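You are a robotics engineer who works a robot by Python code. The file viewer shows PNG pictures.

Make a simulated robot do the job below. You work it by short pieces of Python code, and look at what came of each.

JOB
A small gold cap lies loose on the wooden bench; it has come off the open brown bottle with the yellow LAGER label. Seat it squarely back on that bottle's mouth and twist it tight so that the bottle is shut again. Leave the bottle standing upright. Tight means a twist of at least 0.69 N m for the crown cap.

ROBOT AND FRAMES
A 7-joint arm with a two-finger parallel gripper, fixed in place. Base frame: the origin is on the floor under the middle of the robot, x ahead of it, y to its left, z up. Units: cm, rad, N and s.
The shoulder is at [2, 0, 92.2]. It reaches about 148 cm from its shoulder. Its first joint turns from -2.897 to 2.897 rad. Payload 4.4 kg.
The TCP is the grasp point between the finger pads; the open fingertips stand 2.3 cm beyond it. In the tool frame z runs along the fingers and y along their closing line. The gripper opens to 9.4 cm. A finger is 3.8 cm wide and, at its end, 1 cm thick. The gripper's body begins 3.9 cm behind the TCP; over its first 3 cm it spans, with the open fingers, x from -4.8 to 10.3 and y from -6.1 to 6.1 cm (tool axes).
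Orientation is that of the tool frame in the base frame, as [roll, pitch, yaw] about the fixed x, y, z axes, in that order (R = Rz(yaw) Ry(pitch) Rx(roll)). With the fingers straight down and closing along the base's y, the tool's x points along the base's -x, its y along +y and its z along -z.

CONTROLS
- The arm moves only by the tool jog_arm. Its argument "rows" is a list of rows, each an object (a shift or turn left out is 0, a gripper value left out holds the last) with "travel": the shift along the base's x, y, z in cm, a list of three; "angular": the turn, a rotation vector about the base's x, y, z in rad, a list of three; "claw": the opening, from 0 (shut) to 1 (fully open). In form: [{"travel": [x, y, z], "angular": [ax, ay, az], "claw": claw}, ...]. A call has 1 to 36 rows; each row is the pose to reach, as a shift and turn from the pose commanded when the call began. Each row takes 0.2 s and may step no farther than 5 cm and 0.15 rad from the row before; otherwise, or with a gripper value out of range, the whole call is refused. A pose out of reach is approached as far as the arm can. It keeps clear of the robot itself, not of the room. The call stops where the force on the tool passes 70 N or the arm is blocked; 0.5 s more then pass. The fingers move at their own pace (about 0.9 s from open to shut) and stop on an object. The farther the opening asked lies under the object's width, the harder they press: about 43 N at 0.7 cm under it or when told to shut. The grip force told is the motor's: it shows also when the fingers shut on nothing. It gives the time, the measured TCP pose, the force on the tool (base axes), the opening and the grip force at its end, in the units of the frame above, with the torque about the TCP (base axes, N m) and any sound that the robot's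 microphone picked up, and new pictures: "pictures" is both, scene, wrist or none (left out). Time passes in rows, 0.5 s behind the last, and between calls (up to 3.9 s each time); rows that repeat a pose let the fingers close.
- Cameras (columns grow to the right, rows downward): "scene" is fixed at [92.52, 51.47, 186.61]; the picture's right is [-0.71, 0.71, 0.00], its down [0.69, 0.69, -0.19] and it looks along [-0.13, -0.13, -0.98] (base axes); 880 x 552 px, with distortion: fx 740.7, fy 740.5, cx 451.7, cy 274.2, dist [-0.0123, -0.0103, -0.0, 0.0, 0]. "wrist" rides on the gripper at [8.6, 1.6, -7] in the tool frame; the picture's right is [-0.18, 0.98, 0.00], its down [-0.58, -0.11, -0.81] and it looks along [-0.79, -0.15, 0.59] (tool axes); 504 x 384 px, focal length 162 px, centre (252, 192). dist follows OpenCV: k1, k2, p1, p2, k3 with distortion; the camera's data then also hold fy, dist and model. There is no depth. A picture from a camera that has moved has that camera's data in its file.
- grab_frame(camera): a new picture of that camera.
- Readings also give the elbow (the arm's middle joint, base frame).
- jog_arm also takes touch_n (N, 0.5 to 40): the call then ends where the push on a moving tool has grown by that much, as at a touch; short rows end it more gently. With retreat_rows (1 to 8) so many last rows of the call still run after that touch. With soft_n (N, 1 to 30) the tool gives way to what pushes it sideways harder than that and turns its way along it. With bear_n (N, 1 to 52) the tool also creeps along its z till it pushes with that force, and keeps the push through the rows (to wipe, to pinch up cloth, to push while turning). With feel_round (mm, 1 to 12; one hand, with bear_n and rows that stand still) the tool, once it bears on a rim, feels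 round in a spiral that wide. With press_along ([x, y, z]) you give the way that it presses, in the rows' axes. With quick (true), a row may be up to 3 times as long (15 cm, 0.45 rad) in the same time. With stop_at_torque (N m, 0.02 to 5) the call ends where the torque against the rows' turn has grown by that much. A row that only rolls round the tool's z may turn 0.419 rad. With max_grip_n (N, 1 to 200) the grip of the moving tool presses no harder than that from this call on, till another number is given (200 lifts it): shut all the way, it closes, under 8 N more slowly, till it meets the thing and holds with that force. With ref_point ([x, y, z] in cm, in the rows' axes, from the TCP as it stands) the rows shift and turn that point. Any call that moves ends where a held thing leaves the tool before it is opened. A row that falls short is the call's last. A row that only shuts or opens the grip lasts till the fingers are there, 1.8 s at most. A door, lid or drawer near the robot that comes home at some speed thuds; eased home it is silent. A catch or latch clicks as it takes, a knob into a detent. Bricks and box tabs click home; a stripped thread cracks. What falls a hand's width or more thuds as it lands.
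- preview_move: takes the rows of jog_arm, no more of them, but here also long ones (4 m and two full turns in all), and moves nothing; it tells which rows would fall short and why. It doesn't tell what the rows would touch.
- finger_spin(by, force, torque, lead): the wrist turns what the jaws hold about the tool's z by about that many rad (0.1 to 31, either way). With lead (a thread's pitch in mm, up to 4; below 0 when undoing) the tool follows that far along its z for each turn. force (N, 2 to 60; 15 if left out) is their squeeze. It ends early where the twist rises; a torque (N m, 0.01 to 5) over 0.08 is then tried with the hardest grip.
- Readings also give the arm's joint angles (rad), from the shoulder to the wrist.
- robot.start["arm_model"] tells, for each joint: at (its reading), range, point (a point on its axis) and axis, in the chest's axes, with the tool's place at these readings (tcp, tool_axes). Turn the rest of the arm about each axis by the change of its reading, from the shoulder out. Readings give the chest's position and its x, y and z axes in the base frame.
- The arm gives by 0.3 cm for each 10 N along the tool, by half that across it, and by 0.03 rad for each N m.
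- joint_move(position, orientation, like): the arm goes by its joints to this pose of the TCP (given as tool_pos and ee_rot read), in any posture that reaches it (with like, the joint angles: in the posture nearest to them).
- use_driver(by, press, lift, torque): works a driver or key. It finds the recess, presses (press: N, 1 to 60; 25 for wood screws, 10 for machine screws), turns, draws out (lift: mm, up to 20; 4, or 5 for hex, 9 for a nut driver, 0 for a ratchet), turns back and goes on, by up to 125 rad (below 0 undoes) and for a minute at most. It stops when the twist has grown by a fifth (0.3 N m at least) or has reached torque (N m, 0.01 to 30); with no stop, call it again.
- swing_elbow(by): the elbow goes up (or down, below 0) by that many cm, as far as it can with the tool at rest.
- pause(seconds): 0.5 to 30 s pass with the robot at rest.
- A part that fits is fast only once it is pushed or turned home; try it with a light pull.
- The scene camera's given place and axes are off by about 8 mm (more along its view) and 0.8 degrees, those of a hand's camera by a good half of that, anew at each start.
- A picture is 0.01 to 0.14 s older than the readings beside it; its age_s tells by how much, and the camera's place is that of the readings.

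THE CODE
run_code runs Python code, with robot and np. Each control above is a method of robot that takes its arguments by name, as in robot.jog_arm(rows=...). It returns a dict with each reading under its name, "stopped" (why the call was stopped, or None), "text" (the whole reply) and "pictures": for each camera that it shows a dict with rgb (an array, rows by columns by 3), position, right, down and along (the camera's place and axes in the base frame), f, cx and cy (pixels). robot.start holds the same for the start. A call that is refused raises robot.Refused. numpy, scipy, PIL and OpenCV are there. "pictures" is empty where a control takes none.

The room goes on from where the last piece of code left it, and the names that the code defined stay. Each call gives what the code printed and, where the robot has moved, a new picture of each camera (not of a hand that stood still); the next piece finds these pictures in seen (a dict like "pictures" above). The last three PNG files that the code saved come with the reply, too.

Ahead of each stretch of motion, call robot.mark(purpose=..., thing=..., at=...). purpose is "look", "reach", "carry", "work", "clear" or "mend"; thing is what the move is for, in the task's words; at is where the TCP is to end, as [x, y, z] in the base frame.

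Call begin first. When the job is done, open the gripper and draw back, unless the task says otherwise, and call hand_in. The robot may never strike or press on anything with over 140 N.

Request:
begin()

```text
The code runs in /workdir/runs/start0.
time: 0.0
tool_pos: [86.96, 15.32, 129.63]
ee_rot: [3.141, 0.0, 3.141]
contact_force: [0.9, 0.2, 0.4]
ft_torque: [0.01, 0.01, -0.01]
opening: 9.38
gripper_force: 0.0
joint angles: [-0.178, 0.232, 0.127, 1.414, 0.0, 1.368, 0.178]
elbow: [26.28, 4.28, 155.01]
chest position: [-0.04, -0.09, 92.13]
chest axes: [[1.0, -0.0002, 0.0], [0.0002, 1.0, 0.0], [0.0, 0.0, 1.0]]
at 0 s; pictures: scene, wrist
```

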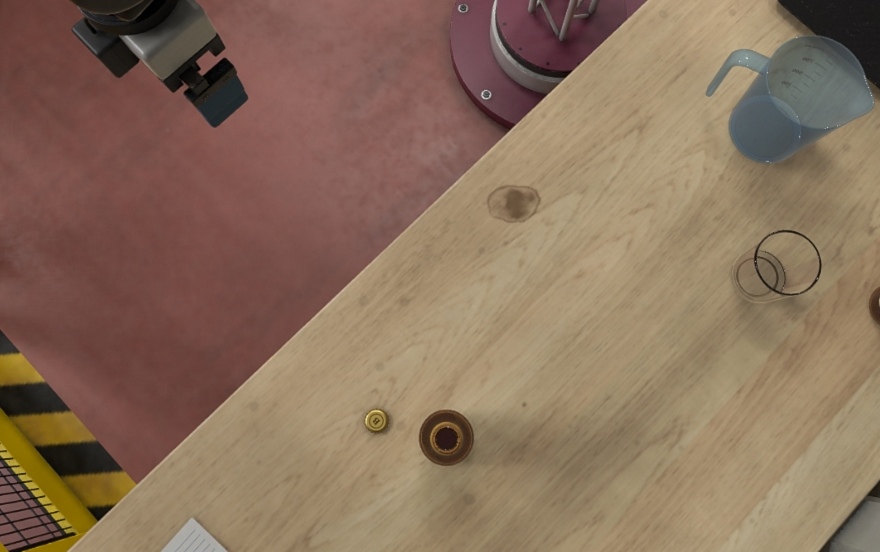

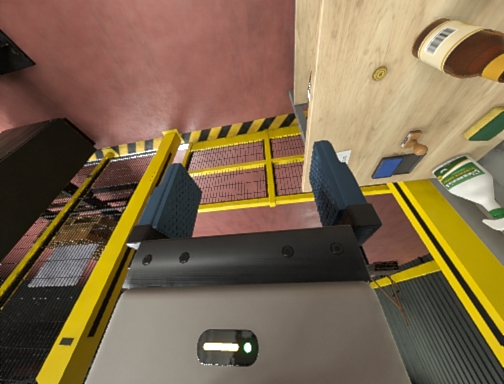

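```python
import numpy as np, cv2
from PIL import Image
s=robot.start
for k,v in s.items():
    if k!='pictures': print(k, v)
for c,p in s['pictures'].items():
    print(c, {k:(v if k!='rgb' else v.shape) for k,v in p.items()})
def crop(rgb,x0,y0,x1,y1,z,name):
    im=Image.fromarray(rgb[y0:y1,x0:x1]).resize(((x1-x0)*z,(y1-y0)*z),Image.BICUBIC); im.save(name)
crop(s['pictures']['scene']['rgb'],340,380,500,490,6,'a.png')
crop(s['pictures']['wrist']['rgb'],280,0,504,240,4,'b.png')
```

```text
stopped None
text time: 0.0
tool_pos: [86.96, 15.32, 129.63]
ee_rot: [3.141, 0.0, 3.141]
contact_force: [0.9, 0.2, 0.4]
ft_torque: [0.01, 0.01, -0.01]
opening: 9.38
gripper_force: 0.0
joint angles: [-0.178, 0.232, 0.127, 1.414, 0.0, 1.368, 0.178]
elbow: [26.28, 4.28, 155.01]
chest position: [-0.04, -0.09, 92.13]
chest axes: [[1.0, -0.0002, 0.0], [0.0002, 1.0, 0.0], [0.0, 0.0, 1.0]]
time 0.0
tool_pos [86.96, 15.32, 129.63]
ee_rot [3.141, 0.0, 3.141]
contact_force [0.9, 0.2, 0.4]
ft_torque [0.01, 0.01, -0.01]
opening 9.38
gripper_force 0.0
joint angles [-0.178, 0.232, 0.127, 1.414, 0.0, 1.368, 0.178]
elbow [26.28, 4.28, 155.01]
chest position [-0.04, -0.09, 92.13]
chest axes [[1.0, -0.0002, 0.0], [0.0002, 1.0, 0.0], [0.0, 0.0, 1.0]]
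arm_model {'at': [-0.17855, 0.23143, 0.12828, 1.41441, -0.00017, 1.36747, 0.17872], 'range': [[-2.86234, 2.86234], [-1.46608, 2.05949], [-0.45379, 1.65806], [0.03491, 2.56563], [-2.86234, 2.86234], [-2.00713, 2.00713], [-3.00197, 3.00197]], 'point': [[2.0, 0.0, -22.19], [2.0, 0.0, 0.0], [9.63, 1.38, 32.9], [25.84, 4.3, 62.81], [46.06, 7.95, 63.58], [86.96, 15.33, 55.02], [86.96, 15.33, 48.02]], 'axis': [[0.0, 0.0, -1.0], [-0.1776, 0.9841, 0.0], [-0.1776, 0.9841, 0.0], [-0.1776, 0.9841, 0.0], [0.9639, 0.174, -0.2018], [-0.1776, 0.9841, -0.0001], [0.0001, -0.0001, -1.0]], 'slides': [False, False, False, False, False, False, False], 'tcp': [86.96, 15.33, 37.32], 'tool_axes': [[-1.0, 0.0002, -0.0001], [0.0002, 1.0, -0.0001], [0.0001, -0.0001, -1.0]]}
scene {'position': array([ 92.52,  51.47, 186.61]), 'right': array([-0.7068,  0.7074,  0.    ]), 'down': array([ 0.6947,  0.6941, -0.1886]), 'along': array([-0.1334, -0.1333, -0.9821]), 'f': 740.7, 'cx': 451.7, 'cy': 274.2, 'fy': 740.5, 'dist': array([-0.0123, -0.0103, -0.    ,  0.    ,  0.    ]), 'model': 'radial', 'age_s': 0.132, 'rgb': (552, 880, 3)}
wrist {'position': array([ 78.35,  16.97, 136.67]), 'right': array([1.849e-01, 9.827e-01, 1.000e-04]), 'down': array([ 0.5817, -0.1095,  0.8059]), 'along': array([ 0.7921, -0.149 , -0.5919]), 'f': 162.2, 'cx': 252.0, 'cy': 192.0, 'age_s': 0.133, 'rgb': (384, 504, 3)}
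at 0 s; pictures: a.png, b.png
```

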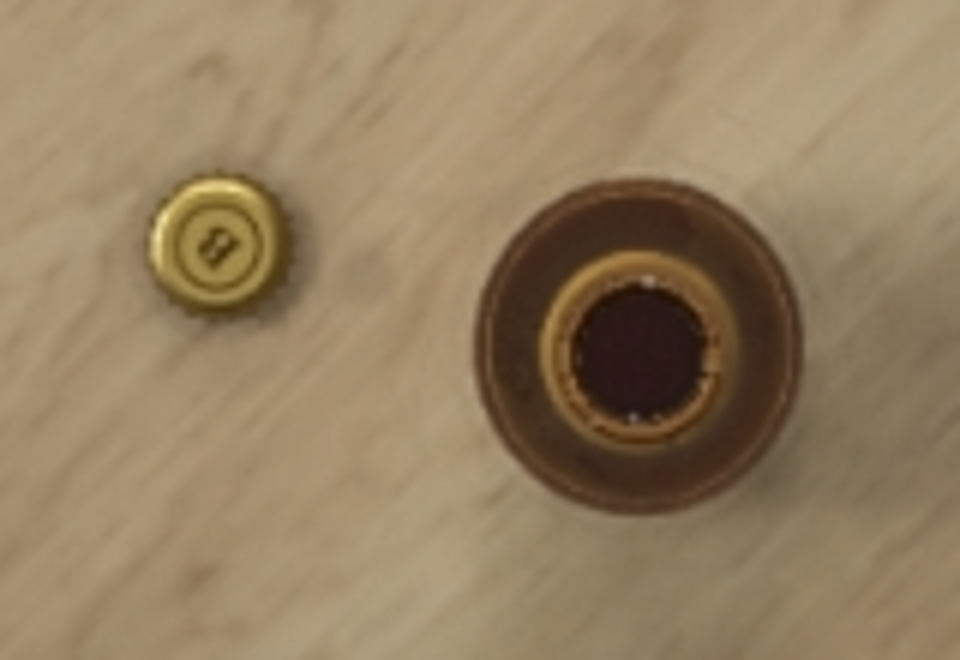

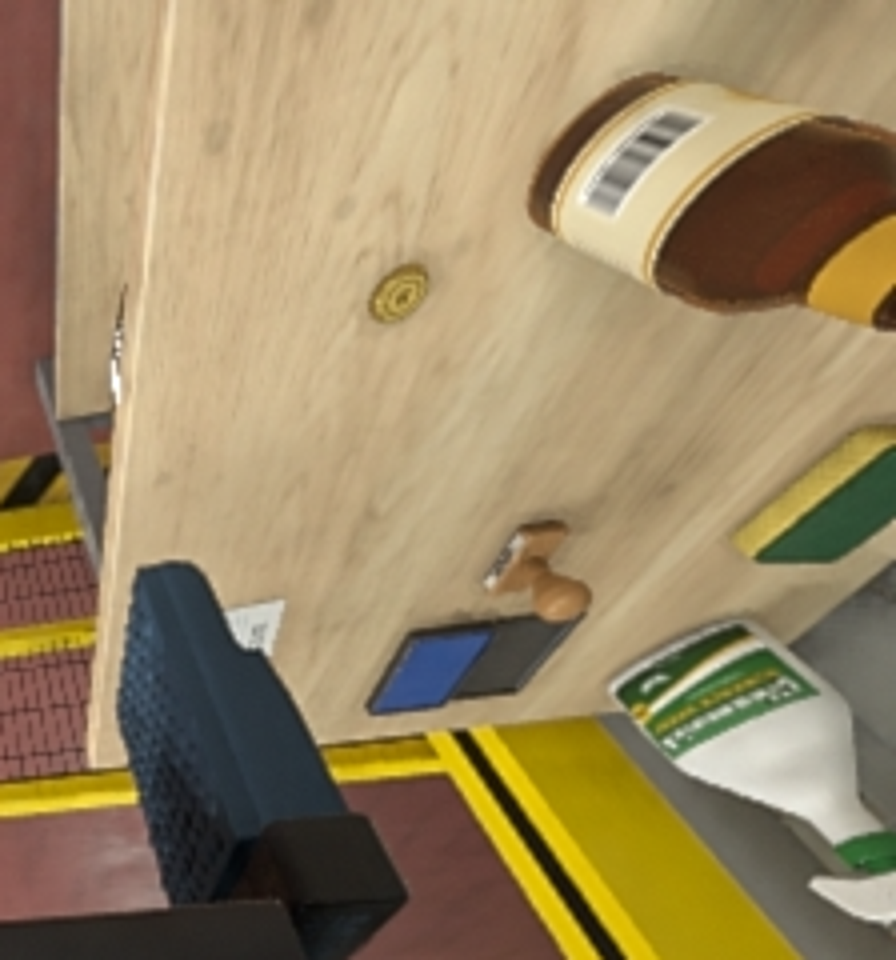

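```python
from scipy.spatial.transform import Rotation as Rot
def ray(p,u,v):
    if 'dist' in p:
        K=np.array([[p['f'],0,p['cx']],[0,p.get('fy',p['f']),p['cy']],[0,0,1]])
        x,y=cv2.undistortPoints(np.array([[[u,v]]],float),K,np.array(p['dist'],float))[0,0]
    else:
        x,y=(u-p['cx'])/p['f'],(v-p['cy'])/p['f']
    d=x*np.array(p['right'])+y*np.array(p['down'])+np.array(p['along'])
    return np.array(p['position'],float), d/np.linalg.norm(d)
def proj(p,P):
    P=np.atleast_2d(P)-np.array(p['position'])
    z=P@np.array(p['along']); x=P@np.array(p['right'])/z; y=P@np.array(p['down'])/z
    if 'dist' in p:
        r2=x*x+y*y; k=p['dist']; g=1+k[0]*r2+k[1]*r2*r2
        x=x*g;y=y*g
    return np.stack([p['cx']+p['f']*x,p['cy']+p.get('fy',p['f'])*y],1)
def tri(rs):
    A=np.zeros((3,3));b=np.zeros(3)
    for o,d in rs:
        M=np.eye(3)-np.outer(d,d);A+=M;b+=M@o
    P=np.linalg.solve(A,b)
    return P,[np.linalg.norm(np.cross(P-o,d)) for o,d in rs]
def onz(p,u,v,z):
    o,d=ray(p,u,v);return o+d*(z-o[2])/d[2]
S0=s['pictures']['scene'];W0=s['pictures']['wrist']
print(tri([ray(S0,376.5,420.8),ray(W0,379.75,73.5)]))
for z in (80,85,90,95,100,110,115):
    print(z,onz(S0,376.5,420.8,z),onz(S0,446.5,439,z))
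print(proj(S0,[92.52,51.47,90]))
crop(S0['rgb'],60,0,280,140,5,'a.png')
crop(W0['rgb'],400,0,504,110,9,'b.png')
print(robot.preview_move(rows=[{'travel':[8,30,-35]}])['text'])
```

```text
(array([99.41205123, 45.20457862, 89.0859982 ]), [np.float64(0.4314003393438016), np.float64(0.4314003393438275)])
80 [100.47019762  44.39409977  80.        ] [95.25480595 53.16710851 80.        ]
85 [100.09733403  44.7259589   85.        ] [95.12654378 53.08751427 85.        ]
90 [99.72447043 45.05781802 90.        ] [94.99828161 53.00792002 90.        ]
95 [99.35160683 45.38967714 95.        ] [94.87001944 52.92832577 95.        ]
100 [ 98.97874323  45.72153627 100.        ] [ 94.74175727  52.84873153 100.        ]
110 [ 98.23301604  46.38525451 110.        ] [ 94.48523294  52.68954304 110.        ]
115 [ 97.86015244  46.71711364 115.        ] [ 94.35697077  52.60994879 115.        ]
[[451.7        416.33725084]]
every row is in reach
at 0 s; pictures: scene, wrist, a.png, b.png
```

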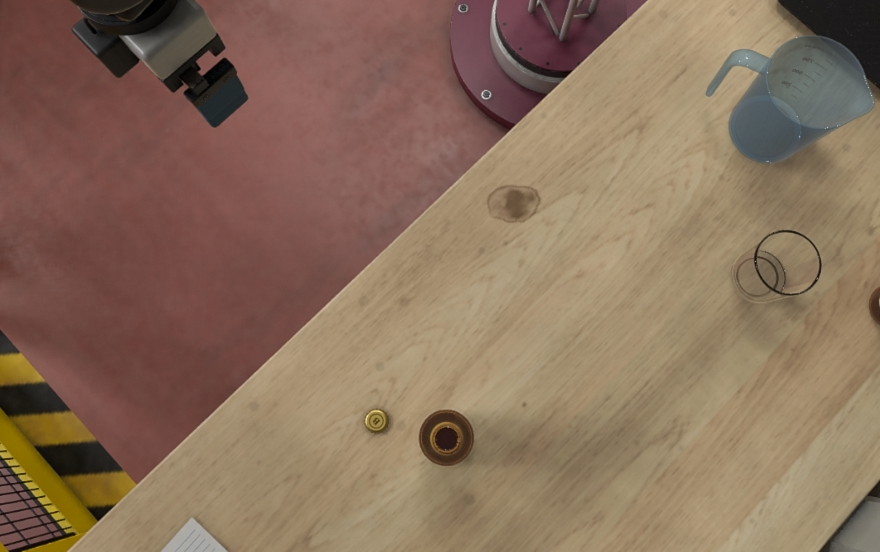

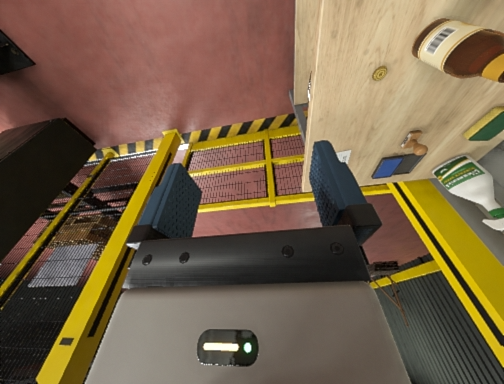

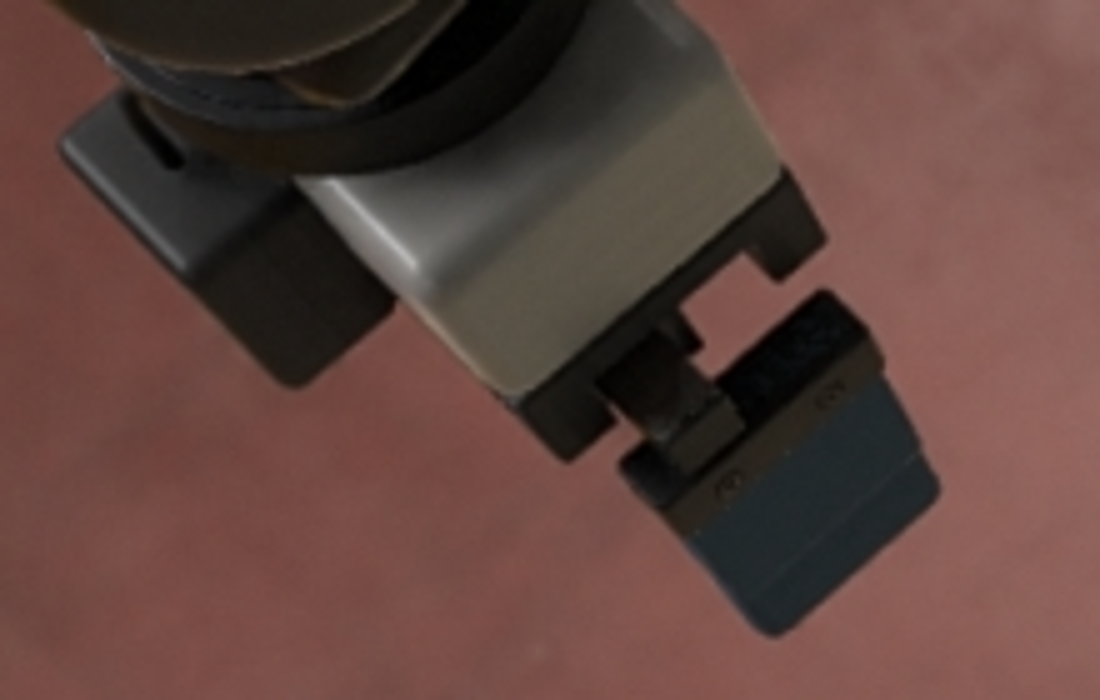

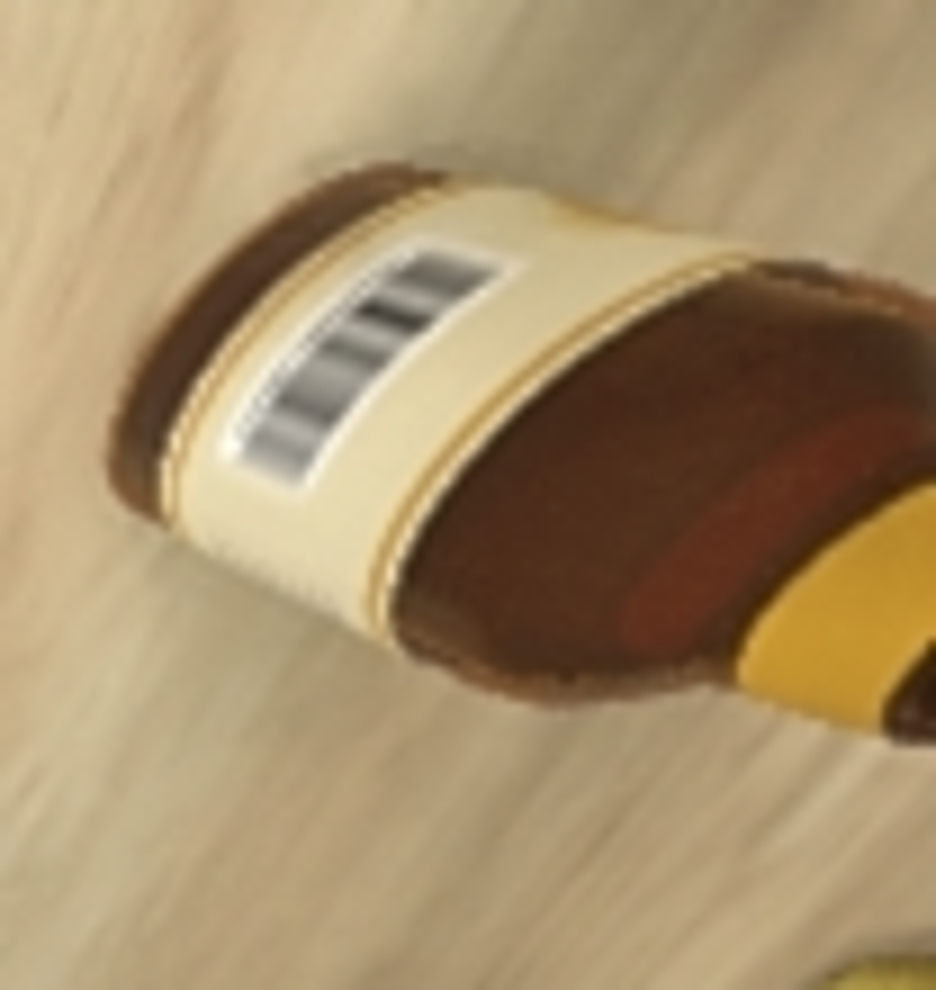

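```python
def Rof(r): return Rot.from_euler('xyz',r['ee_rot']).as_matrix()
R0=Rof(s);T0=np.array(s['tool_pos'])
def t2b(P,T=T0,R=R0): return np.atleast_2d(P)@R.T+T
def ony(p,u,v,y):
    o,d=ray(p,u,v);return o+d*(y-o[1])/d[1]
pts={'tipL':(770,638),'tipR':(942,490),'railL':(568,462),'railR':(828,240),'bodyLlow':(515,400),'bodyRlow':(783,165),'bodyLup':(420,280),'bodyRup':(712,42),'boxlow':(293,388),'boxup':(190,278),'boxup2':(58,145),'boxlow_in':(397,300),'boxup_in':(300,190)}
for k,(a,b) in pts.items():
    u,v=60+a/5,b/5
    print(k,[np.round((ony(S0,u,v,T0[1]+y)-T0)@R0,1).tolist() for y in (2,3,4,5,5.7)])
print(proj(S0,t2b([[8.6,1.6,-7],[0,0,0],[0,5.7,2.3],[0,0,-10.7],[0,0,-17.7]])))
im=np.clip(S0['rgb'][0:140,40:300].astype(float)*1.8,0,255).astype(np.uint8)
Image.fromarray(im).resize((1300,700),Image.BICUBIC).save('a.png')
```

```text
tipL [[-2.5, 2.0, 7.7], [-2.6, 3.0, 5.8], [-2.7, 4.0, 4.0], [-2.8, 5.0, 2.1], [-2.9, 5.7, 0.7]]
tipR [[1.7, 2.0, 7.9], [1.5, 3.0, 6.0], [1.3, 4.0, 4.1], [1.1, 5.0, 2.2], [0.9, 5.7, 0.9]]
railL [[-3.3, 2.0, -1.0], [-3.3, 3.0, -2.6], [-3.4, 4.0, -4.3], [-3.5, 5.0, -5.9], [-3.5, 5.7, -7.0]]
railR [[2.3, 2.0, -0.9], [2.1, 3.0, -2.5], [1.9, 4.0, -4.1], [1.6, 5.0, -5.8], [1.5, 5.7, -6.9]]
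bodyLlow [[-3.3, 2.0, -3.2], [-3.3, 3.0, -4.8], [-3.4, 4.0, -6.4], [-3.5, 5.0, -8.0], [-3.5, 5.7, -9.1]]
bodyRlow [[2.3, 2.0, -3.3], [2.1, 3.0, -4.8], [1.9, 4.0, -6.4], [1.6, 5.0, -8.0], [1.5, 5.7, -9.1]]
bodyLup [[-3.2, 2.0, -7.1], [-3.2, 3.0, -8.5], [-3.3, 4.0, -10.0], [-3.4, 5.0, -11.4], [-3.4, 5.7, -12.5]]
bodyRup [[2.4, 2.0, -6.8], [2.2, 3.0, -8.3], [1.9, 4.0, -9.7], [1.7, 5.0, -11.2], [1.5, 5.7, -12.2]]
boxlow [[-5.6, 2.0, -7.1], [-5.6, 3.0, -8.5], [-5.6, 4.0, -10.0], [-5.6, 5.0, -11.5], [-5.6, 5.7, -12.5]]
boxup [[-5.5, 2.0, -10.4], [-5.5, 3.0, -11.7], [-5.5, 4.0, -13.1], [-5.5, 5.0, -14.5], [-5.5, 5.7, -15.4]]
boxup2 [[-5.6, 2.0, -14.0], [-5.6, 3.0, -15.2], [-5.6, 4.0, -16.5], [-5.6, 5.0, -17.7], [-5.6, 5.7, -18.6]]
boxlow_in [[-3.6, 2.0, -7.1], [-3.7, 3.0, -8.5], [-3.7, 4.0, -10.0], [-3.8, 5.0, -11.4], [-3.8, 5.7, -12.5]]
boxup_in [[-3.6, 2.0, -10.3], [-3.7, 3.0, -11.6], [-3.7, 4.0, -13.0], [-3.8, 5.0, -14.4], [-3.8, 5.7, -15.3]]
[[260.10783988 -49.50355555]
 [191.9218107   55.70985573]
 [245.04038892 112.13759511]
 [139.05876855 -17.89803322]
 [ 91.38536899 -84.4068637 ]]
at 0 s; pictures: a.png
```

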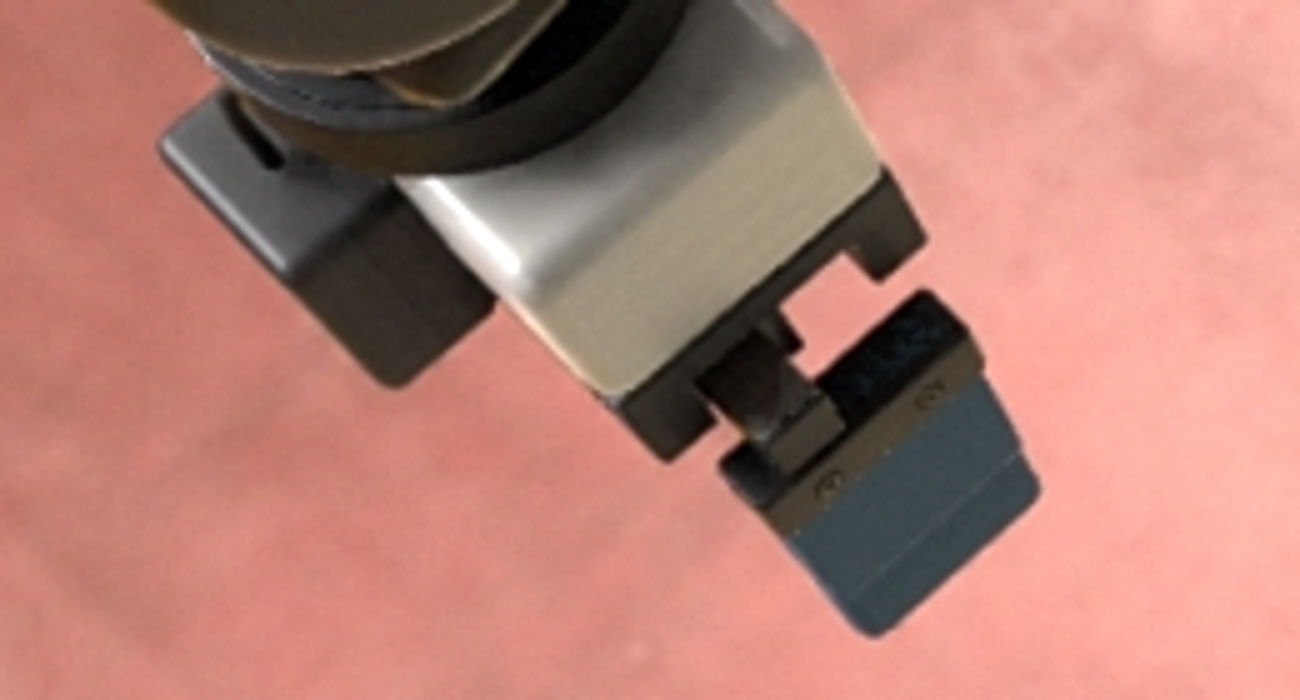

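```python
import json
log=[]   # (reading, pictures)
log.append((s,s['pictures']))
cmdT=np.array([86.96,15.32,129.63]); cmdpsi=0.0; cmdclaw=1.0
def ease(n):
    t=np.arange(1,n+1)/n
    return 0.5-0.5*np.cos(np.pi*t)
def show(r):
    print({k:r[k] for k in r if k not in('pictures','text','chest position','chest axes')})
def go(T,psi,claw,n,pictures='both',**kw):
    global cmdT,cmdpsi,cmdclaw
    d=np.array(T,float)-cmdT
    rows=[{'travel':(d*e).tolist(),'angular':[0,0,float((psi-cmdpsi)*e)],'claw':float(cmdclaw+(claw-cmdclaw)*e)} for e in ease(n)]
    r=robot.jog_arm(rows=rows,pictures=pictures,**kw)
    cmdT=np.array(T,float);cmdpsi=psi;cmdclaw=claw
    log.append((r,r['pictures']));show(r)
    return r
print(robot.preview_move(rows=[{'travel':[12.3,29.5,-11.6],'angular':[0,0,2.09]},{'travel':[12.3,29.5,-39],'angular':[0,0,2.09]}])['text'])
robot.mark(purpose='reach',thing='gold cap',at=[99.2,45.0,91])
r1=go([99.2,44.8,119],2.09,0.55,23)
```

```text
every row is in reach
{'stopped': None, 'time': 4.9, 'tool_pos': [99.18, 44.72, 119.01], 'ee_rot': [3.139, -0.005, -1.053], 'contact_force': [0.7, 0.4, -0.6], 'ft_torque': [0.0, 0.03, -0.01], 'opening': 5.19, 'gripper_force': 0.1, 'joint angles': [-0.433, 0.604, 0.101, 1.04, -0.003, 1.398, -1.655], 'elbow': [42.41, 18.68, 142.69], "joints allow a turn about the tool's z of": [4.538, -1.222]}
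at 5 s; pictures: scene, wrist
```

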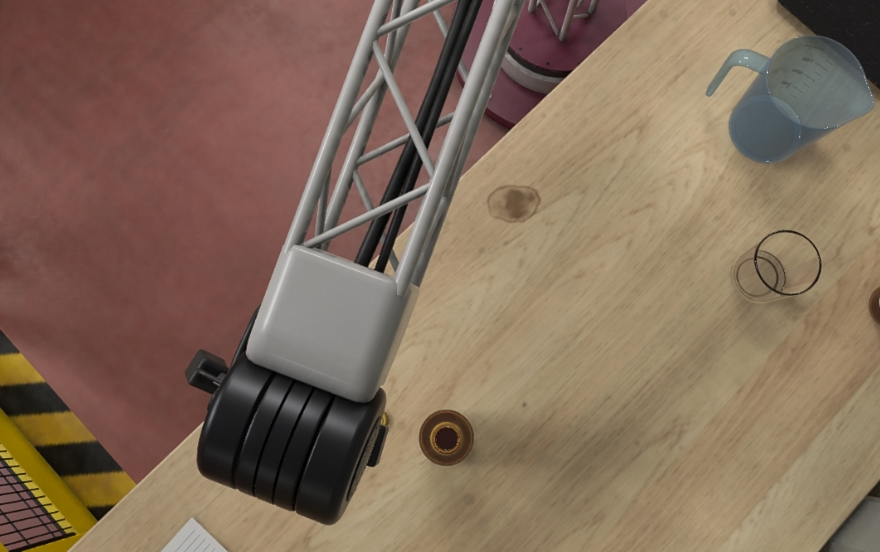

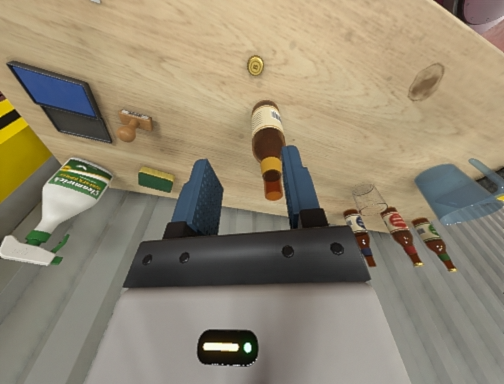

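```python
S1=r1['pictures']['scene'];W1=r1['pictures']['wrist']
print({k:v for k,v in W1.items() if k!='rgb'})
crop(W1['rgb'],225,45,325,215,6,'a.png')
crop(W1['rgb'],110,135,390,300,4,'b.png')
crop(S1['rgb'],170,300,490,540,3,'c.png')
```

```text
{'position': array([101.94,  36.58, 126.1 ]), 'right': array([-0.9449, -0.3272,  0.0036]), 'down': array([-0.1919,  0.5629,  0.8039]), 'along': array([-0.265 ,  0.759 , -0.5948]), 'f': 162.2, 'cx': 252.0, 'cy': 192.0, 'age_s': 0.138}
at 5 s; pictures: a.png, b.png, c.png
```

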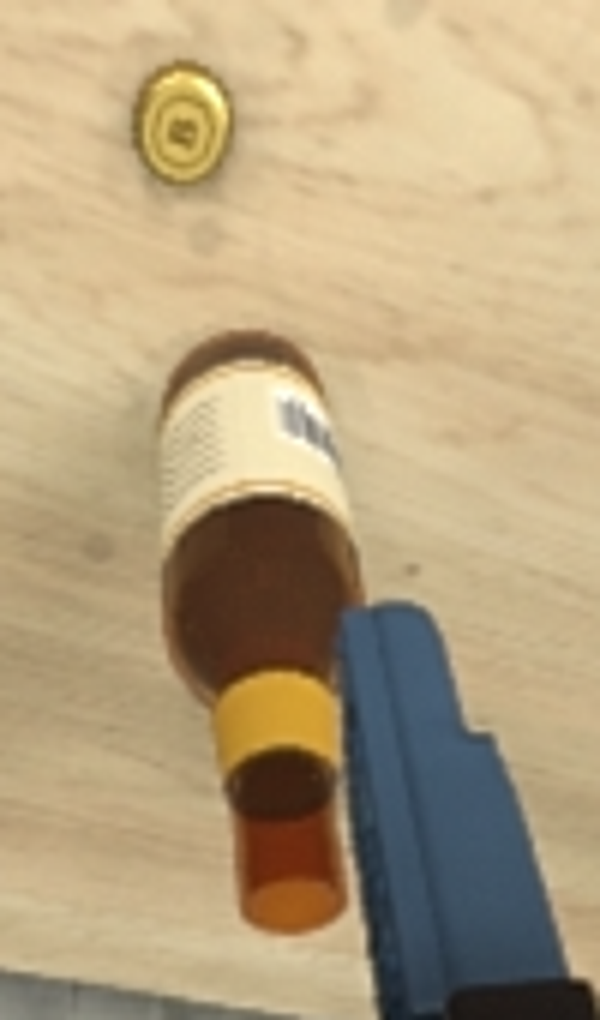

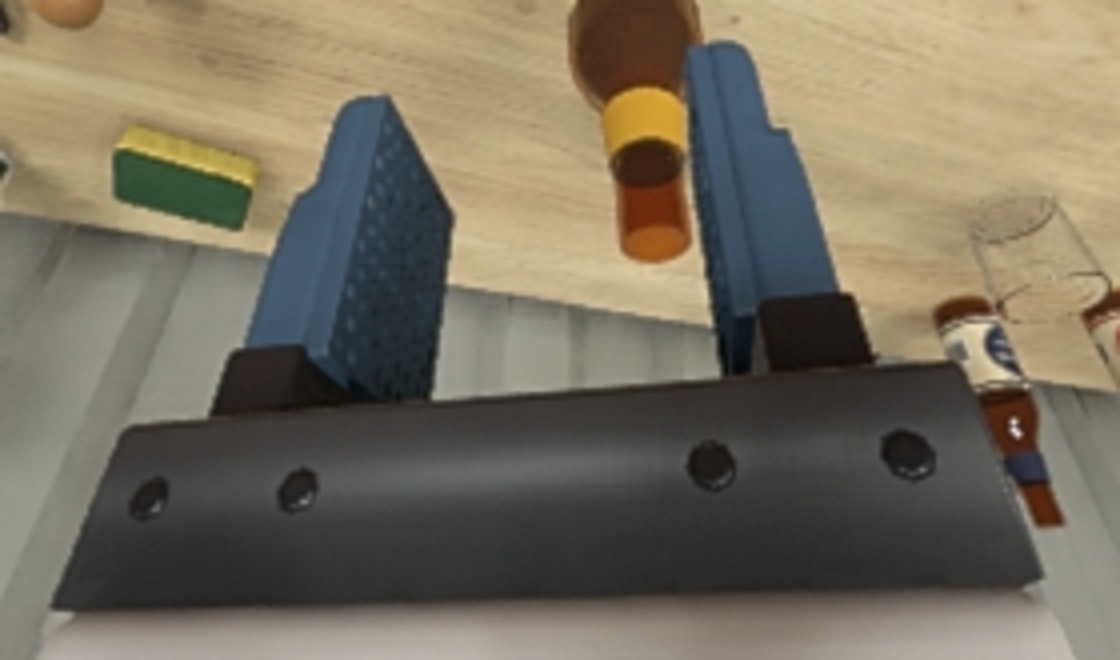

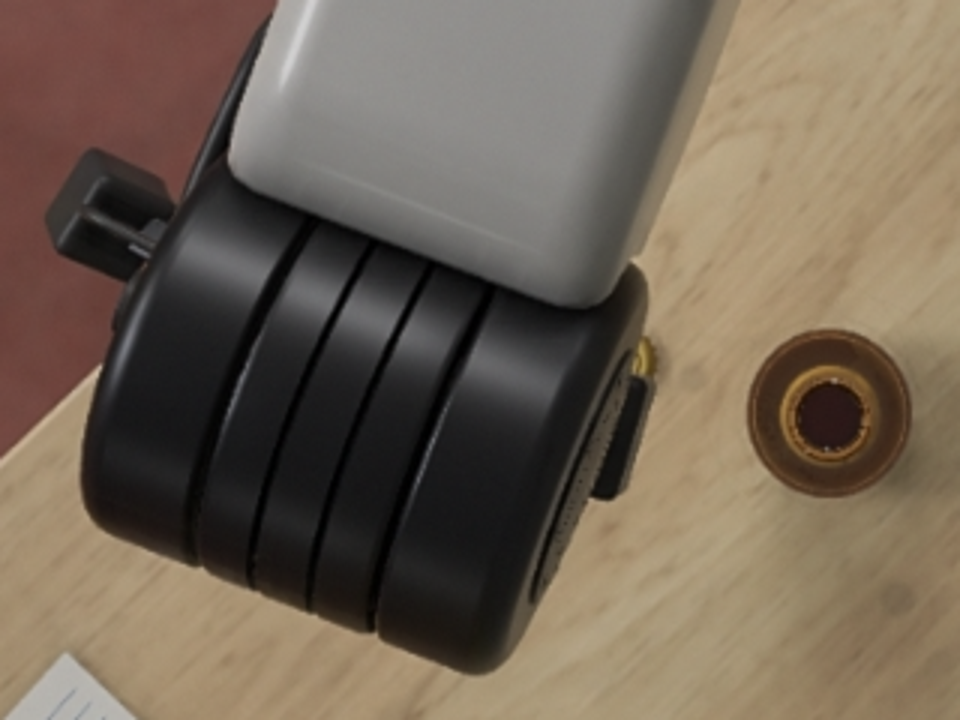

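```python
print('cap',tri([ray(W0,379.75,73.5),ray(W1,225+183/6,45+127/6)]), tri([ray(S0,376.5,420.8),ray(W1,225+183/6,45+127/6)]))
print('mouth',tri([ray(S0,446.3,439.2),ray(W1,225+293/6,45+906/6)]))
R1=Rof(r1);T1=np.array(r1['tool_pos'])
print(proj(W1,t2b([[1.9,-2.595,2.3],[-1.9,-2.595,2.3],[1.9,2.595,2.3],[-1.9,2.595,2.3]],T1,R1)))
print(proj(W0,t2b([[1.9,-4.69,2.3],[-1.9,-4.69,2.3],[1.9,4.69,2.3],[-1.9,4.69,2.3]])))
print((np.array(W1['position'])-T1)@R1,(np.array(W0['position'])-T0)@R0)
def ortho(p,z,x0=60,x1=135,y0=33,y1=85,res=0.1):
    xs=np.arange(x0,x1,res);ys=np.arange(y0,y1,res)
    X,Y=np.meshgrid(xs,ys);P=np.stack([X.ravel(),Y.ravel(),np.full(X.size,z)],1)
    uv=(proj(p,P)-0.5).astype(np.float32).reshape(X.shape+(2,))
    return cv2.remap(p['rgb'],uv[...,0],uv[...,1],cv2.INTER_CUBIC)
Image.fromarray(np.vstack([ortho(p,88.5) for p in (S0,W0,W1)])).save('a.png')
crop(W0['rgb'],130,130,230,250,8,'b.png')
crop(W0['rgb'],290,130,390,250,8,'c.png')
```

```text
cap (array([98.26117528, 45.29613307, 90.26153996]), [np.float64(0.6267354462521558), np.float64(0.6267354462521569)]) (array([98.89118288, 45.06564589, 94.43450693]), [np.float64(0.5782255813462287), np.float64(0.5782255813462007)])
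mouth (array([ 93.95028055,  52.36293098, 113.88394969]), [np.float64(0.532226474349793), np.float64(0.5322264743498202)])
[[209.37598293 145.42362327]
 [226.18158223 180.06903098]
 [284.4066846  133.34906982]
 [285.52976864 172.6110023 ]]
[[183.35212652 151.62847631]
 [204.99498428 184.07390835]
 [318.03339166 130.28939255]
 [311.67744001 170.90948446]]
[ 8.47439597  1.64909723 -7.04346443] [ 8.61097637  1.64906896 -7.03902391]
at 5 s; pictures: a.png, b.png, c.png
```

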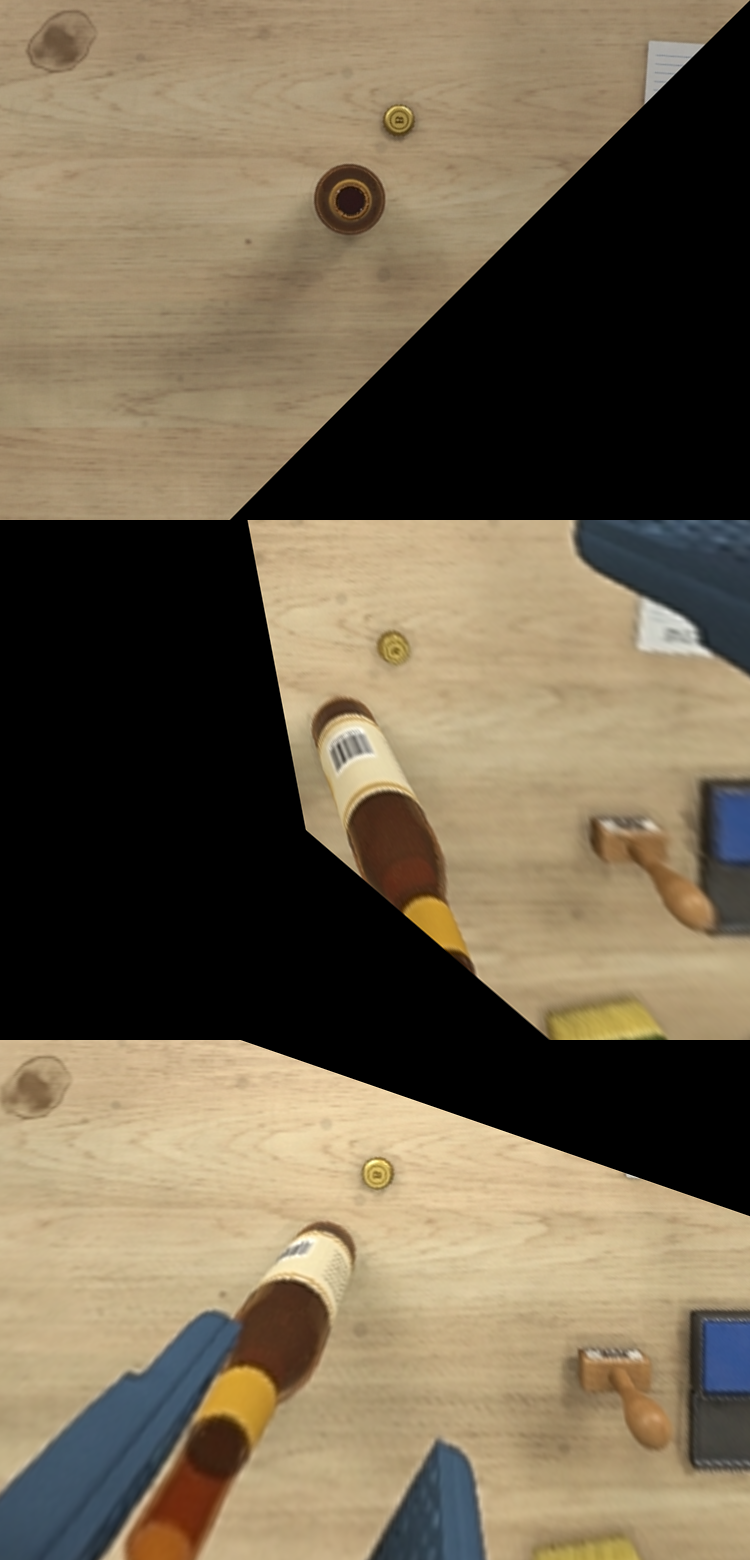

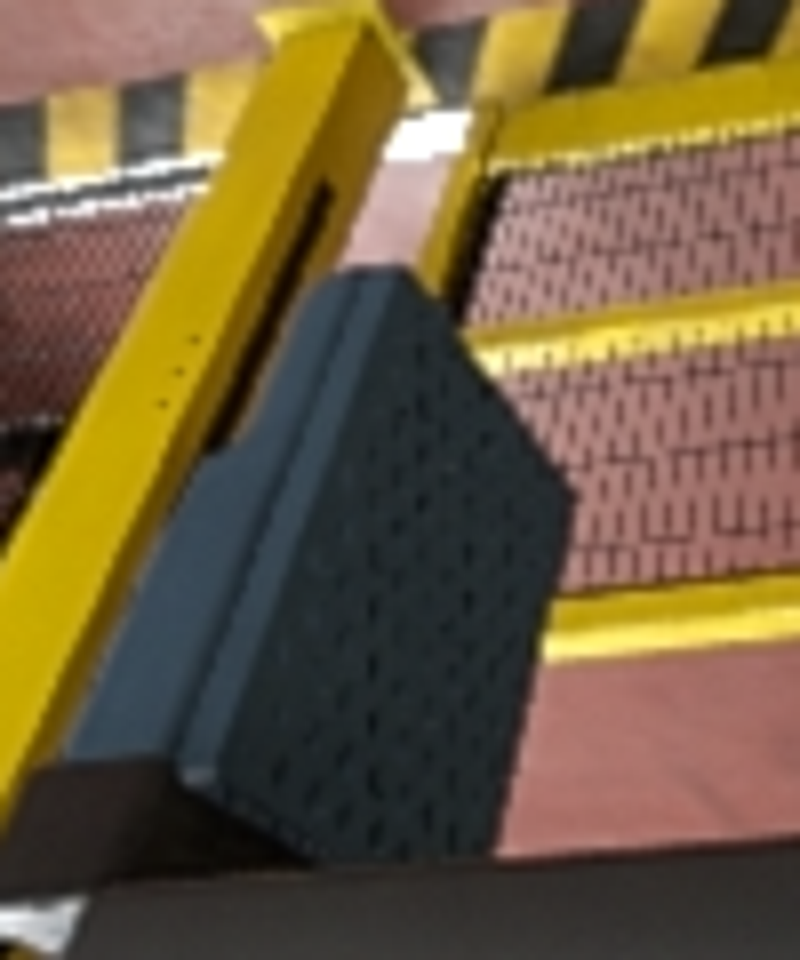

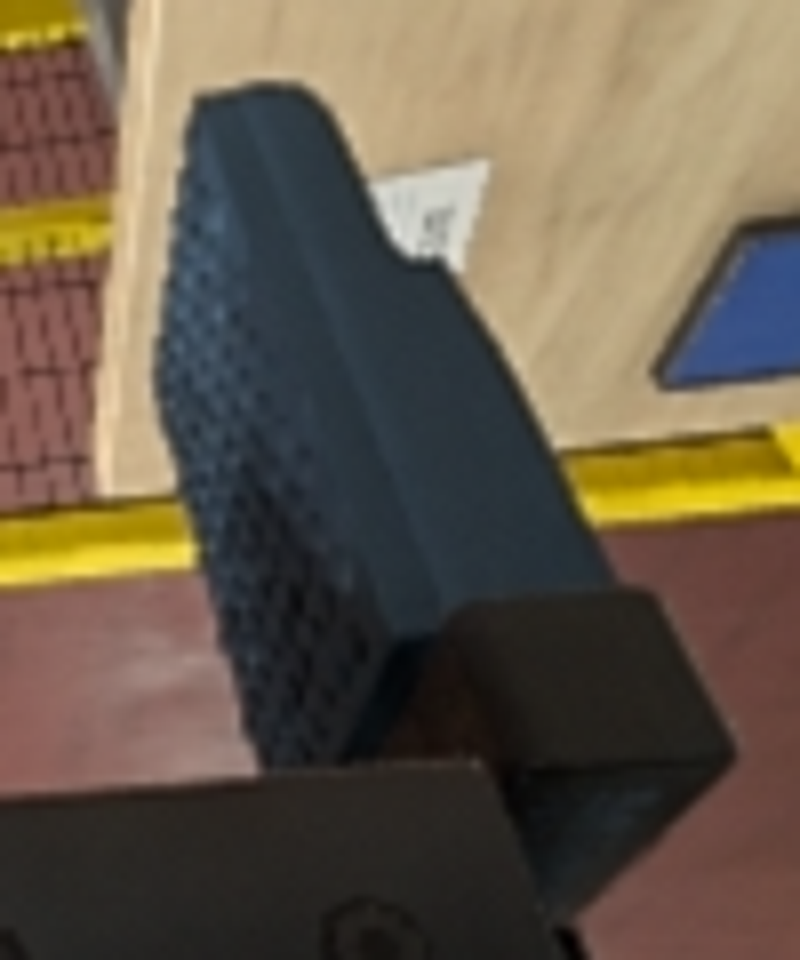

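```python
from scipy.optimize import least_squares
def camR(p): 
    M=np.stack([p['right'],p['down'],p['along']],1).astype(float)
    u,_,vt=np.linalg.svd(M);return u@vt
print(R0.T@camR(W0));print(R1.T@camR(W1))
def adj(p,q):
    R=camR(p);R2=R@Rot.from_rotvec(q[3:6]).as_matrix()
    o=dict(p);o['position']=np.array(p['position'])+R@q[:3];o['right'],o['down'],o['along']=R2.T
    return o
def hp(img,s1=1.0,s2=8):
    g=cv2.cvtColor(img,cv2.COLOR_RGB2GRAY).astype(np.float32)
    return cv2.GaussianBlur(g,(0,0),s1)-cv2.GaussianBlur(g,(0,0),s2)
def woodmask(img):
    h=cv2.cvtColor(cv2.GaussianBlur(img,(0,0),1.5),cv2.COLOR_RGB2HSV)
    m=(h[...,0]>=10)&(h[...,0]<=26)&(h[...,1]>35)&(h[...,1]<125)&(h[...,2]>85)
    return m
def match(pa,pb,ca,cb,z,box=(60,135,33,85),res=0.1,half=25,srch=30,step=25,thr=0.6):
    x0,x1,y0,y1=box
    A=ortho(ca,z,x0,x1,y0,y1,res);B=ortho(cb,z,x0,x1,y0,y1,res)
    mA=woodmask(A);mB=woodmask(B);a=hp(A,1.5);b=hp(B,1.5);out=[]
    H,W=a.shape;m=half+srch
    for i in range(m,H-m,step):
        for j in range(m,W-m,step):
            if not mA[i-half-8:i+half+8,j-half-8:j+half+8].all(): continue
            c=cv2.matchTemplate(b[i-m:i+m+1,j-m:j+m+1],a[i-half:i+half+1,j-half:j+half+1],cv2.TM_CCOEFF_NORMED)
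            _,mx,_,(u,v)=cv2.minMaxLoc(c)
            if mx<thr or u in(0,2*srch) or v in (0,2*srch): continue
            du=0.5*(c[v,u-1]-c[v,u+1])/(c[v,u-1]-2*mx+c[v,u+1]);dv=0.5*(c[v-1,u]-c[v+1,u])/(c[v-1,u]-2*mx+c[v+1,u])
            i2,j2=i+v-srch,j+u-srch
            if not mB[i2-half-8:i2+half+8,j2-half-8:j2+half+8].all(): continue
            Pa=[x0+j*res,y0+i*res,z];Pb=[x0+(j2+du)*res,y0+(i2+dv)*res,z]
            out.append((proj(ca,Pa)[0],proj(cb,Pb)[0],mx,np.array(Pb)-Pa,Pa))
    return out
m01=match(S0,W1,S0,W1,90,box=(45,135,28,85));m00=match(S0,W0,S0,W0,90,box=(45,135,28,85));m11=match(W1,W0,W1,W0,90,box=(75,145,28,85))
for m in (m01,m00,m11):
    print(len(m))
    for e in m[::max(1,len(m)//14)]: print(np.round(e[4],1),np.round(e[3],2),round(e[2],2))
```

```text
[[-1.84327650e-01 -5.81781590e-01 -7.92182743e-01]
 [ 9.82864724e-01 -1.08696611e-01 -1.48869006e-01]
 [ 5.01667275e-04 -8.06049147e-01  5.91848393e-01]]
[[-0.18339724 -0.58010831 -0.79362447]
 [ 0.983037   -0.10980792 -0.14690296]
 [-0.00192663 -0.80710382  0.5904064 ]]
209
[63.  33.5 90. ] [-1.42  0.29  0.  ] 0.93
[70.5 36.  90. ] [-1.5   0.38  0.  ] 0.98
[70.5 38.5 90. ] [-1.54  0.36  0.  ] 0.98
[63. 41. 90.] [-1.51  0.26  0.  ] 0.95
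[50.5 43.5 90. ] [-1.54  0.04  0.  ] 0.91
[85.5 43.5 90. ] [-1.64  0.58  0.  ] 0.95
[73. 46. 90.] [-1.58  0.37  0.  ] 0.97
[53.  48.5 90. ] [-1.64  0.07  0.  ] 0.89
[88.  48.5 90. ] [-1.74  0.58  0.  ] 0.95
[75.5 51.  90. ] [-1.74  0.38  0.  ] 0.94
[63.  53.5 90. ] [-1.68  0.19  0.  ] 0.86
[58. 56. 90.] [-1.74  0.13  0.  ] 0.87
[60.5 58.5 90. ] [-1.83  0.13  0.  ] 0.87
[68. 61. 90.] [-1.84  0.17  0.  ] 0.84
[60.5 68.5 90. ] [-1.91  0.02  0.  ] 0.81
56
[78.  33.5 90. ] [-0.1  -2.31  0.  ] 1.0
[98.  33.5 90. ] [-1.03 -0.19  0.  ] 0.84
[108.   33.5  90. ] [-1.21 -0.07  0.  ] 0.94
[93. 36. 90.] [-0.99 -0.26  0.  ] 0.93
[103.  36.  90.] [-1.16 -0.17  0.  ] 0.88
[113.  36.  90.] [-1.34 -0.07  0.  ] 0.86
[98.  38.5 90. ] [-1.09 -0.28  0.  ] 0.87
[108.   38.5  90. ] [-1.27 -0.19  0.  ] 0.85
[105.5  41.   90. ] [-1.23 -0.24  0.  ] 0.86
[115.5  41.   90. ] [-1.39 -0.17  0.  ] 0.87
[110.5  43.5  90. ] [-1.32 -0.26  0.  ] 0.88
[105.5  46.   90. ] [-1.23 -0.33  0.  ] 0.86
[105.5  48.5  90. ] [-1.3  -0.37  0.  ] 0.89
[105.5  51.   90. ] [-1.36 -0.43  0.  ] 0.92
85
[90.5 41.  90. ] [ 0.65 -1.05  0.  ] 0.97
[103.  46.  90.] [ 0.6  -1.15  0.  ] 0.88
[110.5  48.5  90. ] [ 0.61 -1.24  0.  ] 0.87
[108.  51.  90.] [ 0.55 -1.28  0.  ] 0.92
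[123.  51.  90.] [ 0.47 -1.38  0.  ] 0.89
[113.   53.5  90. ] [ 0.53 -1.26  0.  ] 0.88
[128.   53.5  90. ] [ 0.4  -1.39  0.  ] 0.86
[113.  56.  90.] [ 0.59 -1.36  0.  ] 0.82
[108.   58.5  90. ] [ 0.63 -1.33  0.  ] 0.84
[123.   58.5  90. ] [ 0.45 -1.45  0.  ] 0.86
[108.   63.5  90. ] [ 0.68 -1.43  0.  ] 0.84
[113.  66.  90.] [ 0.61 -1.58  0.  ] 0.9
[115.5  71.   90. ] [ 0.61 -1.6   0.  ] 0.81
[115.5  76.   90. ] [ 0.66 -1.71  0.  ] 0.92
[138.   78.5  90. ] [ 0.22 -1.77  0.  ] 0.82
at 5 s; pictures: none, as the robot has not moved
```

```python
CT=np.array([8.6,1.62,-7.03])
CR=Rot.from_matrix(np.array([R0.T@camR(W0),R1.T@camR(W1)])).mean().as_matrix()
Wtool={'position':CT,'right':CR[:,0],'down':CR[:,1],'along':CR[:,2],'f':162.2,'cx':252.,'cy':192.}
def rays(p,uv):
    uv=np.atleast_2d(np.array(uv,float))
    if 'dist' in p:
        K=np.array([[p['f'],0,p['cx']],[0,p['fy'],p['cy']],[0,0,1]])
        xy=cv2.undistortPoints(uv[:,None,:],K,np.array(p['dist'],float))[:,0]
    else: xy=(uv-[p['cx'],p['cy']])/p['f']
    return xy[:,:1]*p['right']+xy[:,1:]*p['down']+p['along']
def onzs(p,uv,z):
    d=rays(p,uv);return p['position']+d*((z-p['position'][2])/d[:,2:3])
views={'W0':W0,'W1':W1}
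M=[('S','W1',m01),('S','W0',m00),('W1','W0',m11)]
fing=[((1,-1,9.38),(181.25,163.4)),((-1,-1,9.38),(202.25,191.6)),((1,1,9.38),(314.4,142.25)),((-1,1,9.38),(309.4,179.4)),((1,-1,5.19),(207,158.75)),((-1,-1,5.19),(223.75,189.25)),((1,1,5.19),(281.5,146.75))]
capobs=[('S',(376.5,420.8)),('W0',(379.75,73.5)),('W1',(225+183/6,45+127/6))]
mouthobs=[('S',(446.3,439.2)),('W1',(225+293/6,45+906/6))]
def cams(x):
    c={'S':adj(S0,x[6:12])}
    for i,(k,p) in enumerate(views.items()): c[k]=adj(adj(p,x[21+6*i:27+6*i]),x[:6])
    return c
def resid(x,wf=1.0):
    c=cams(x);z=x[12];r=[x[:3]/0.35,x[3:6]/0.006,x[6:9]/np.array([.6,.6,1.0]),x[9:12]/0.01,[(x[13]-1.9)/0.15,(x[14]-2.3)/0.1,(x[17]-z-0.62)/0.1]]
    for i in range(len(views)): r+= [x[21+6*i:24+6*i]/0.04,x[24+6*i:27+6*i]/0.0015]
    for a,b,m in M:
        if not m: continue
        ua=np.array([e[0] for e in m]);ub=np.array([e[1] for e in m])
        r.append((proj(c[b],onzs(c[a],ua,z))-ub).ravel()/0.5)
    w=adj(Wtool,x[:6])
    for (sx,sy,o),uv in fing: r.append(wf*(proj(w,[sx*x[13],sy*o/2,x[14]])[0]-uv)/1.0)
    for k,uv in capobs: r.append((proj(c[k],x[15:18])[0]-uv)/0.4)
    for k,uv in mouthobs: r.append((proj(c[k],x[18:21])[0]-uv)/0.4)
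    return np.concatenate(r)
def fit(wf=1.0):
    x=np.zeros(21+6*len(views));x[12]=90;x[13]=1.9;x[14]=2.3;x[15:18]=[98.5,45.2,90.6];x[18:21]=[94,52.4,113]
    o=least_squares(resid,x,loss='cauchy',f_scale=1.5,args=(wf,),x_scale='jac');x=o.x
    sd=np.sqrt(np.diag(np.linalg.inv(o.jac.T@o.jac)))
    np.set_printoptions(precision=4,suppress=True,linewidth=150)
    print('qW',x[:6],sd[:6]);print('qS',x[6:12]);print('z',x[12],sd[12],'finger',x[13:15]);print('cap',x[15:18],sd[15:18],'mouth',x[18:21],sd[18:21]);print('noise',x[21:]);print('median',np.median(abs(o.fun)),o.fun[-(2*len(fing)+2*len(capobs)+2*len(mouthobs)):].round(1))
    return x
x=fit(0.01);x=fit(1.0)
```

```text
qW [-0. -0. -0.  0. -0. -0.] [0.32   0.324  0.3137 0.0053 0.005  0.0057]
qS [ 0. -0. -0.  0.  0. -0.]
z 90.000000001205 1.951734617263743 finger [1.9 2.3]
cap [98.5 45.2 90.6] [ 445955.1254 2369816.8353       1.9544] mouth [ 94.2069  52.3922 113.7659] [1470368.1925 1466379.5429  645609.3025]
noise [-0. -0. -0.  0.  0. -0. -0. -0. -0.  0. -0. -0.]
median 7.686694563576339 [  0.   -0.1   0.   -0.1   0.   -0.1   0.   -0.1   0.   -0.1   0.   -0.1   0.   -0.1  18.1 -15.2   7.6   0.1  -4.4 -12.3  -0.5  -8.4 -15.   -1.1]
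qW [-0. -0. -0.  0. -0. -0.] [0.322  0.3259 0.314  0.0053 0.005  0.0057]
qS [ 0. -0. -0.  0.  0. -0.]
z 90.00000000120014 1.9537141771371018 finger [1.9 2.3]
cap [98.5 45.2 90.6] [ 442662.6379 2352320.5376       1.9564] mouth [ 94.2069  52.3922 113.7659] [1553886.8369 1549671.6273  682280.6747]
noise [-0. -0. -0.  0.  0. -0. -0. -0. -0.  0. -0. -0.]
median 7.744998836344394 [  2.1 -12.    2.8  -7.7   3.9 -12.3   2.5  -8.7   3.7 -11.7   3.4  -8.1   3.7 -11.5  18.1 -15.2   7.6   0.1  -4.4 -12.3  -0.5  -8.4 -15.   -1.1]
at 5 s; pictures: none, as the robot has not moved
```

```python
def fit(wf=1.0):
    x=np.zeros(21+6*len(views));x[12]=90;x[13]=1.9;x[14]=2.3;x[15:18]=[98.5,45.2,90.6];x[18:21]=[94,52.4,113]
    x=least_squares(resid,x,args=(wf,),method='lm').x
    for it in range(6):
        r=resid(x,wf);w=1/np.sqrt(1+(r/1.5)**2);n0=15+6*len(views);w[:n0]=1;w[-(2*len(fing)+2*len(capobs)+2*len(mouthobs)):]=1
        o=least_squares(lambda x:resid(x,wf)*w,x,method='lm');x=o.x
    sd=np.sqrt(np.diag(np.linalg.inv(o.jac.T@o.jac)))
    print('qW',x[:6],sd[:6]);print('qS',x[6:12]);print('z',x[12],sd[12],'finger',x[13:15]);print('cap',x[15:18],sd[15:18],'mouth',x[18:21],sd[18:21]);print('noise',x[21:]);print('median',np.median(abs(o.fun)),o.fun[-(2*len(fing)+2*len(capobs)+2*len(mouthobs)):].round(1))
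    return x
x=fit(0.01);x=fit(1.0)
```

```text
qW [ 0.2413 -0.1833 -0.5251  0.0012  0.0011  0.0031] [0.1651 0.2792 0.2122 0.0016 0.0041 0.0031]
qS [ 0.1397 -0.1327  1.4799  0.0103  0.0082 -0.0114]
z 90.61362152636157 0.4986190210646343 finger [1.8996 2.2996]
cap [97.8507 45.0526 91.0868] [0.1454 0.1378 0.5047] mouth [ 92.9598  52.4349 113.2714] [0.1442 0.1826 0.3793]
noise [ 0.0042  0.0129 -0.0122 -0.0002  0.0028 -0.0012 -0.001  -0.0152  0.0053  0.0003 -0.0028  0.0014]
median 0.14142610984953394 [ 0.  -0.1  0.  -0.1 -0.  -0.1 -0.  -0.1  0.  -0.1  0.  -0.1 -0.  -0.1 -0.7 -0.5  0.9  1.3  0.7  0.8 -0.1  0.2  0.3 -0. ]
qW [ 0.2055 -0.6772 -0.107   0.0016  0.0022  0.0026] [0.0459 0.0851 0.0899 0.0016 0.0029 0.0022]
qS [ 0.1878  0.003   2.0219  0.0103  0.0079 -0.0126]
z 89.90786016934143 0.1688430696043581 finger [1.8462 2.241 ]
cap [97.8566 45.1008 90.382 ] [0.0709 0.0904 0.1863] mouth [ 92.9487  52.4899 112.6031] [0.0811 0.1147 0.1594]
noise [ 0.0071  0.0115 -0.0172 -0.      0.003  -0.0011 -0.0036 -0.0191  0.0015  0.0002 -0.0028  0.0011]
median 0.15080990388138235 [-0.4 -0.9  0.1  0.3 -0.4  0.2 -0.7 -0.2  0.9 -0.3  0.6  0.  -0.1  0.6 -0.7 -0.5  0.9  1.3  0.7  0.8 -0.1  0.2  0.3 -0. ]
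at 5 s; pictures: none, as the robot has not moved
```

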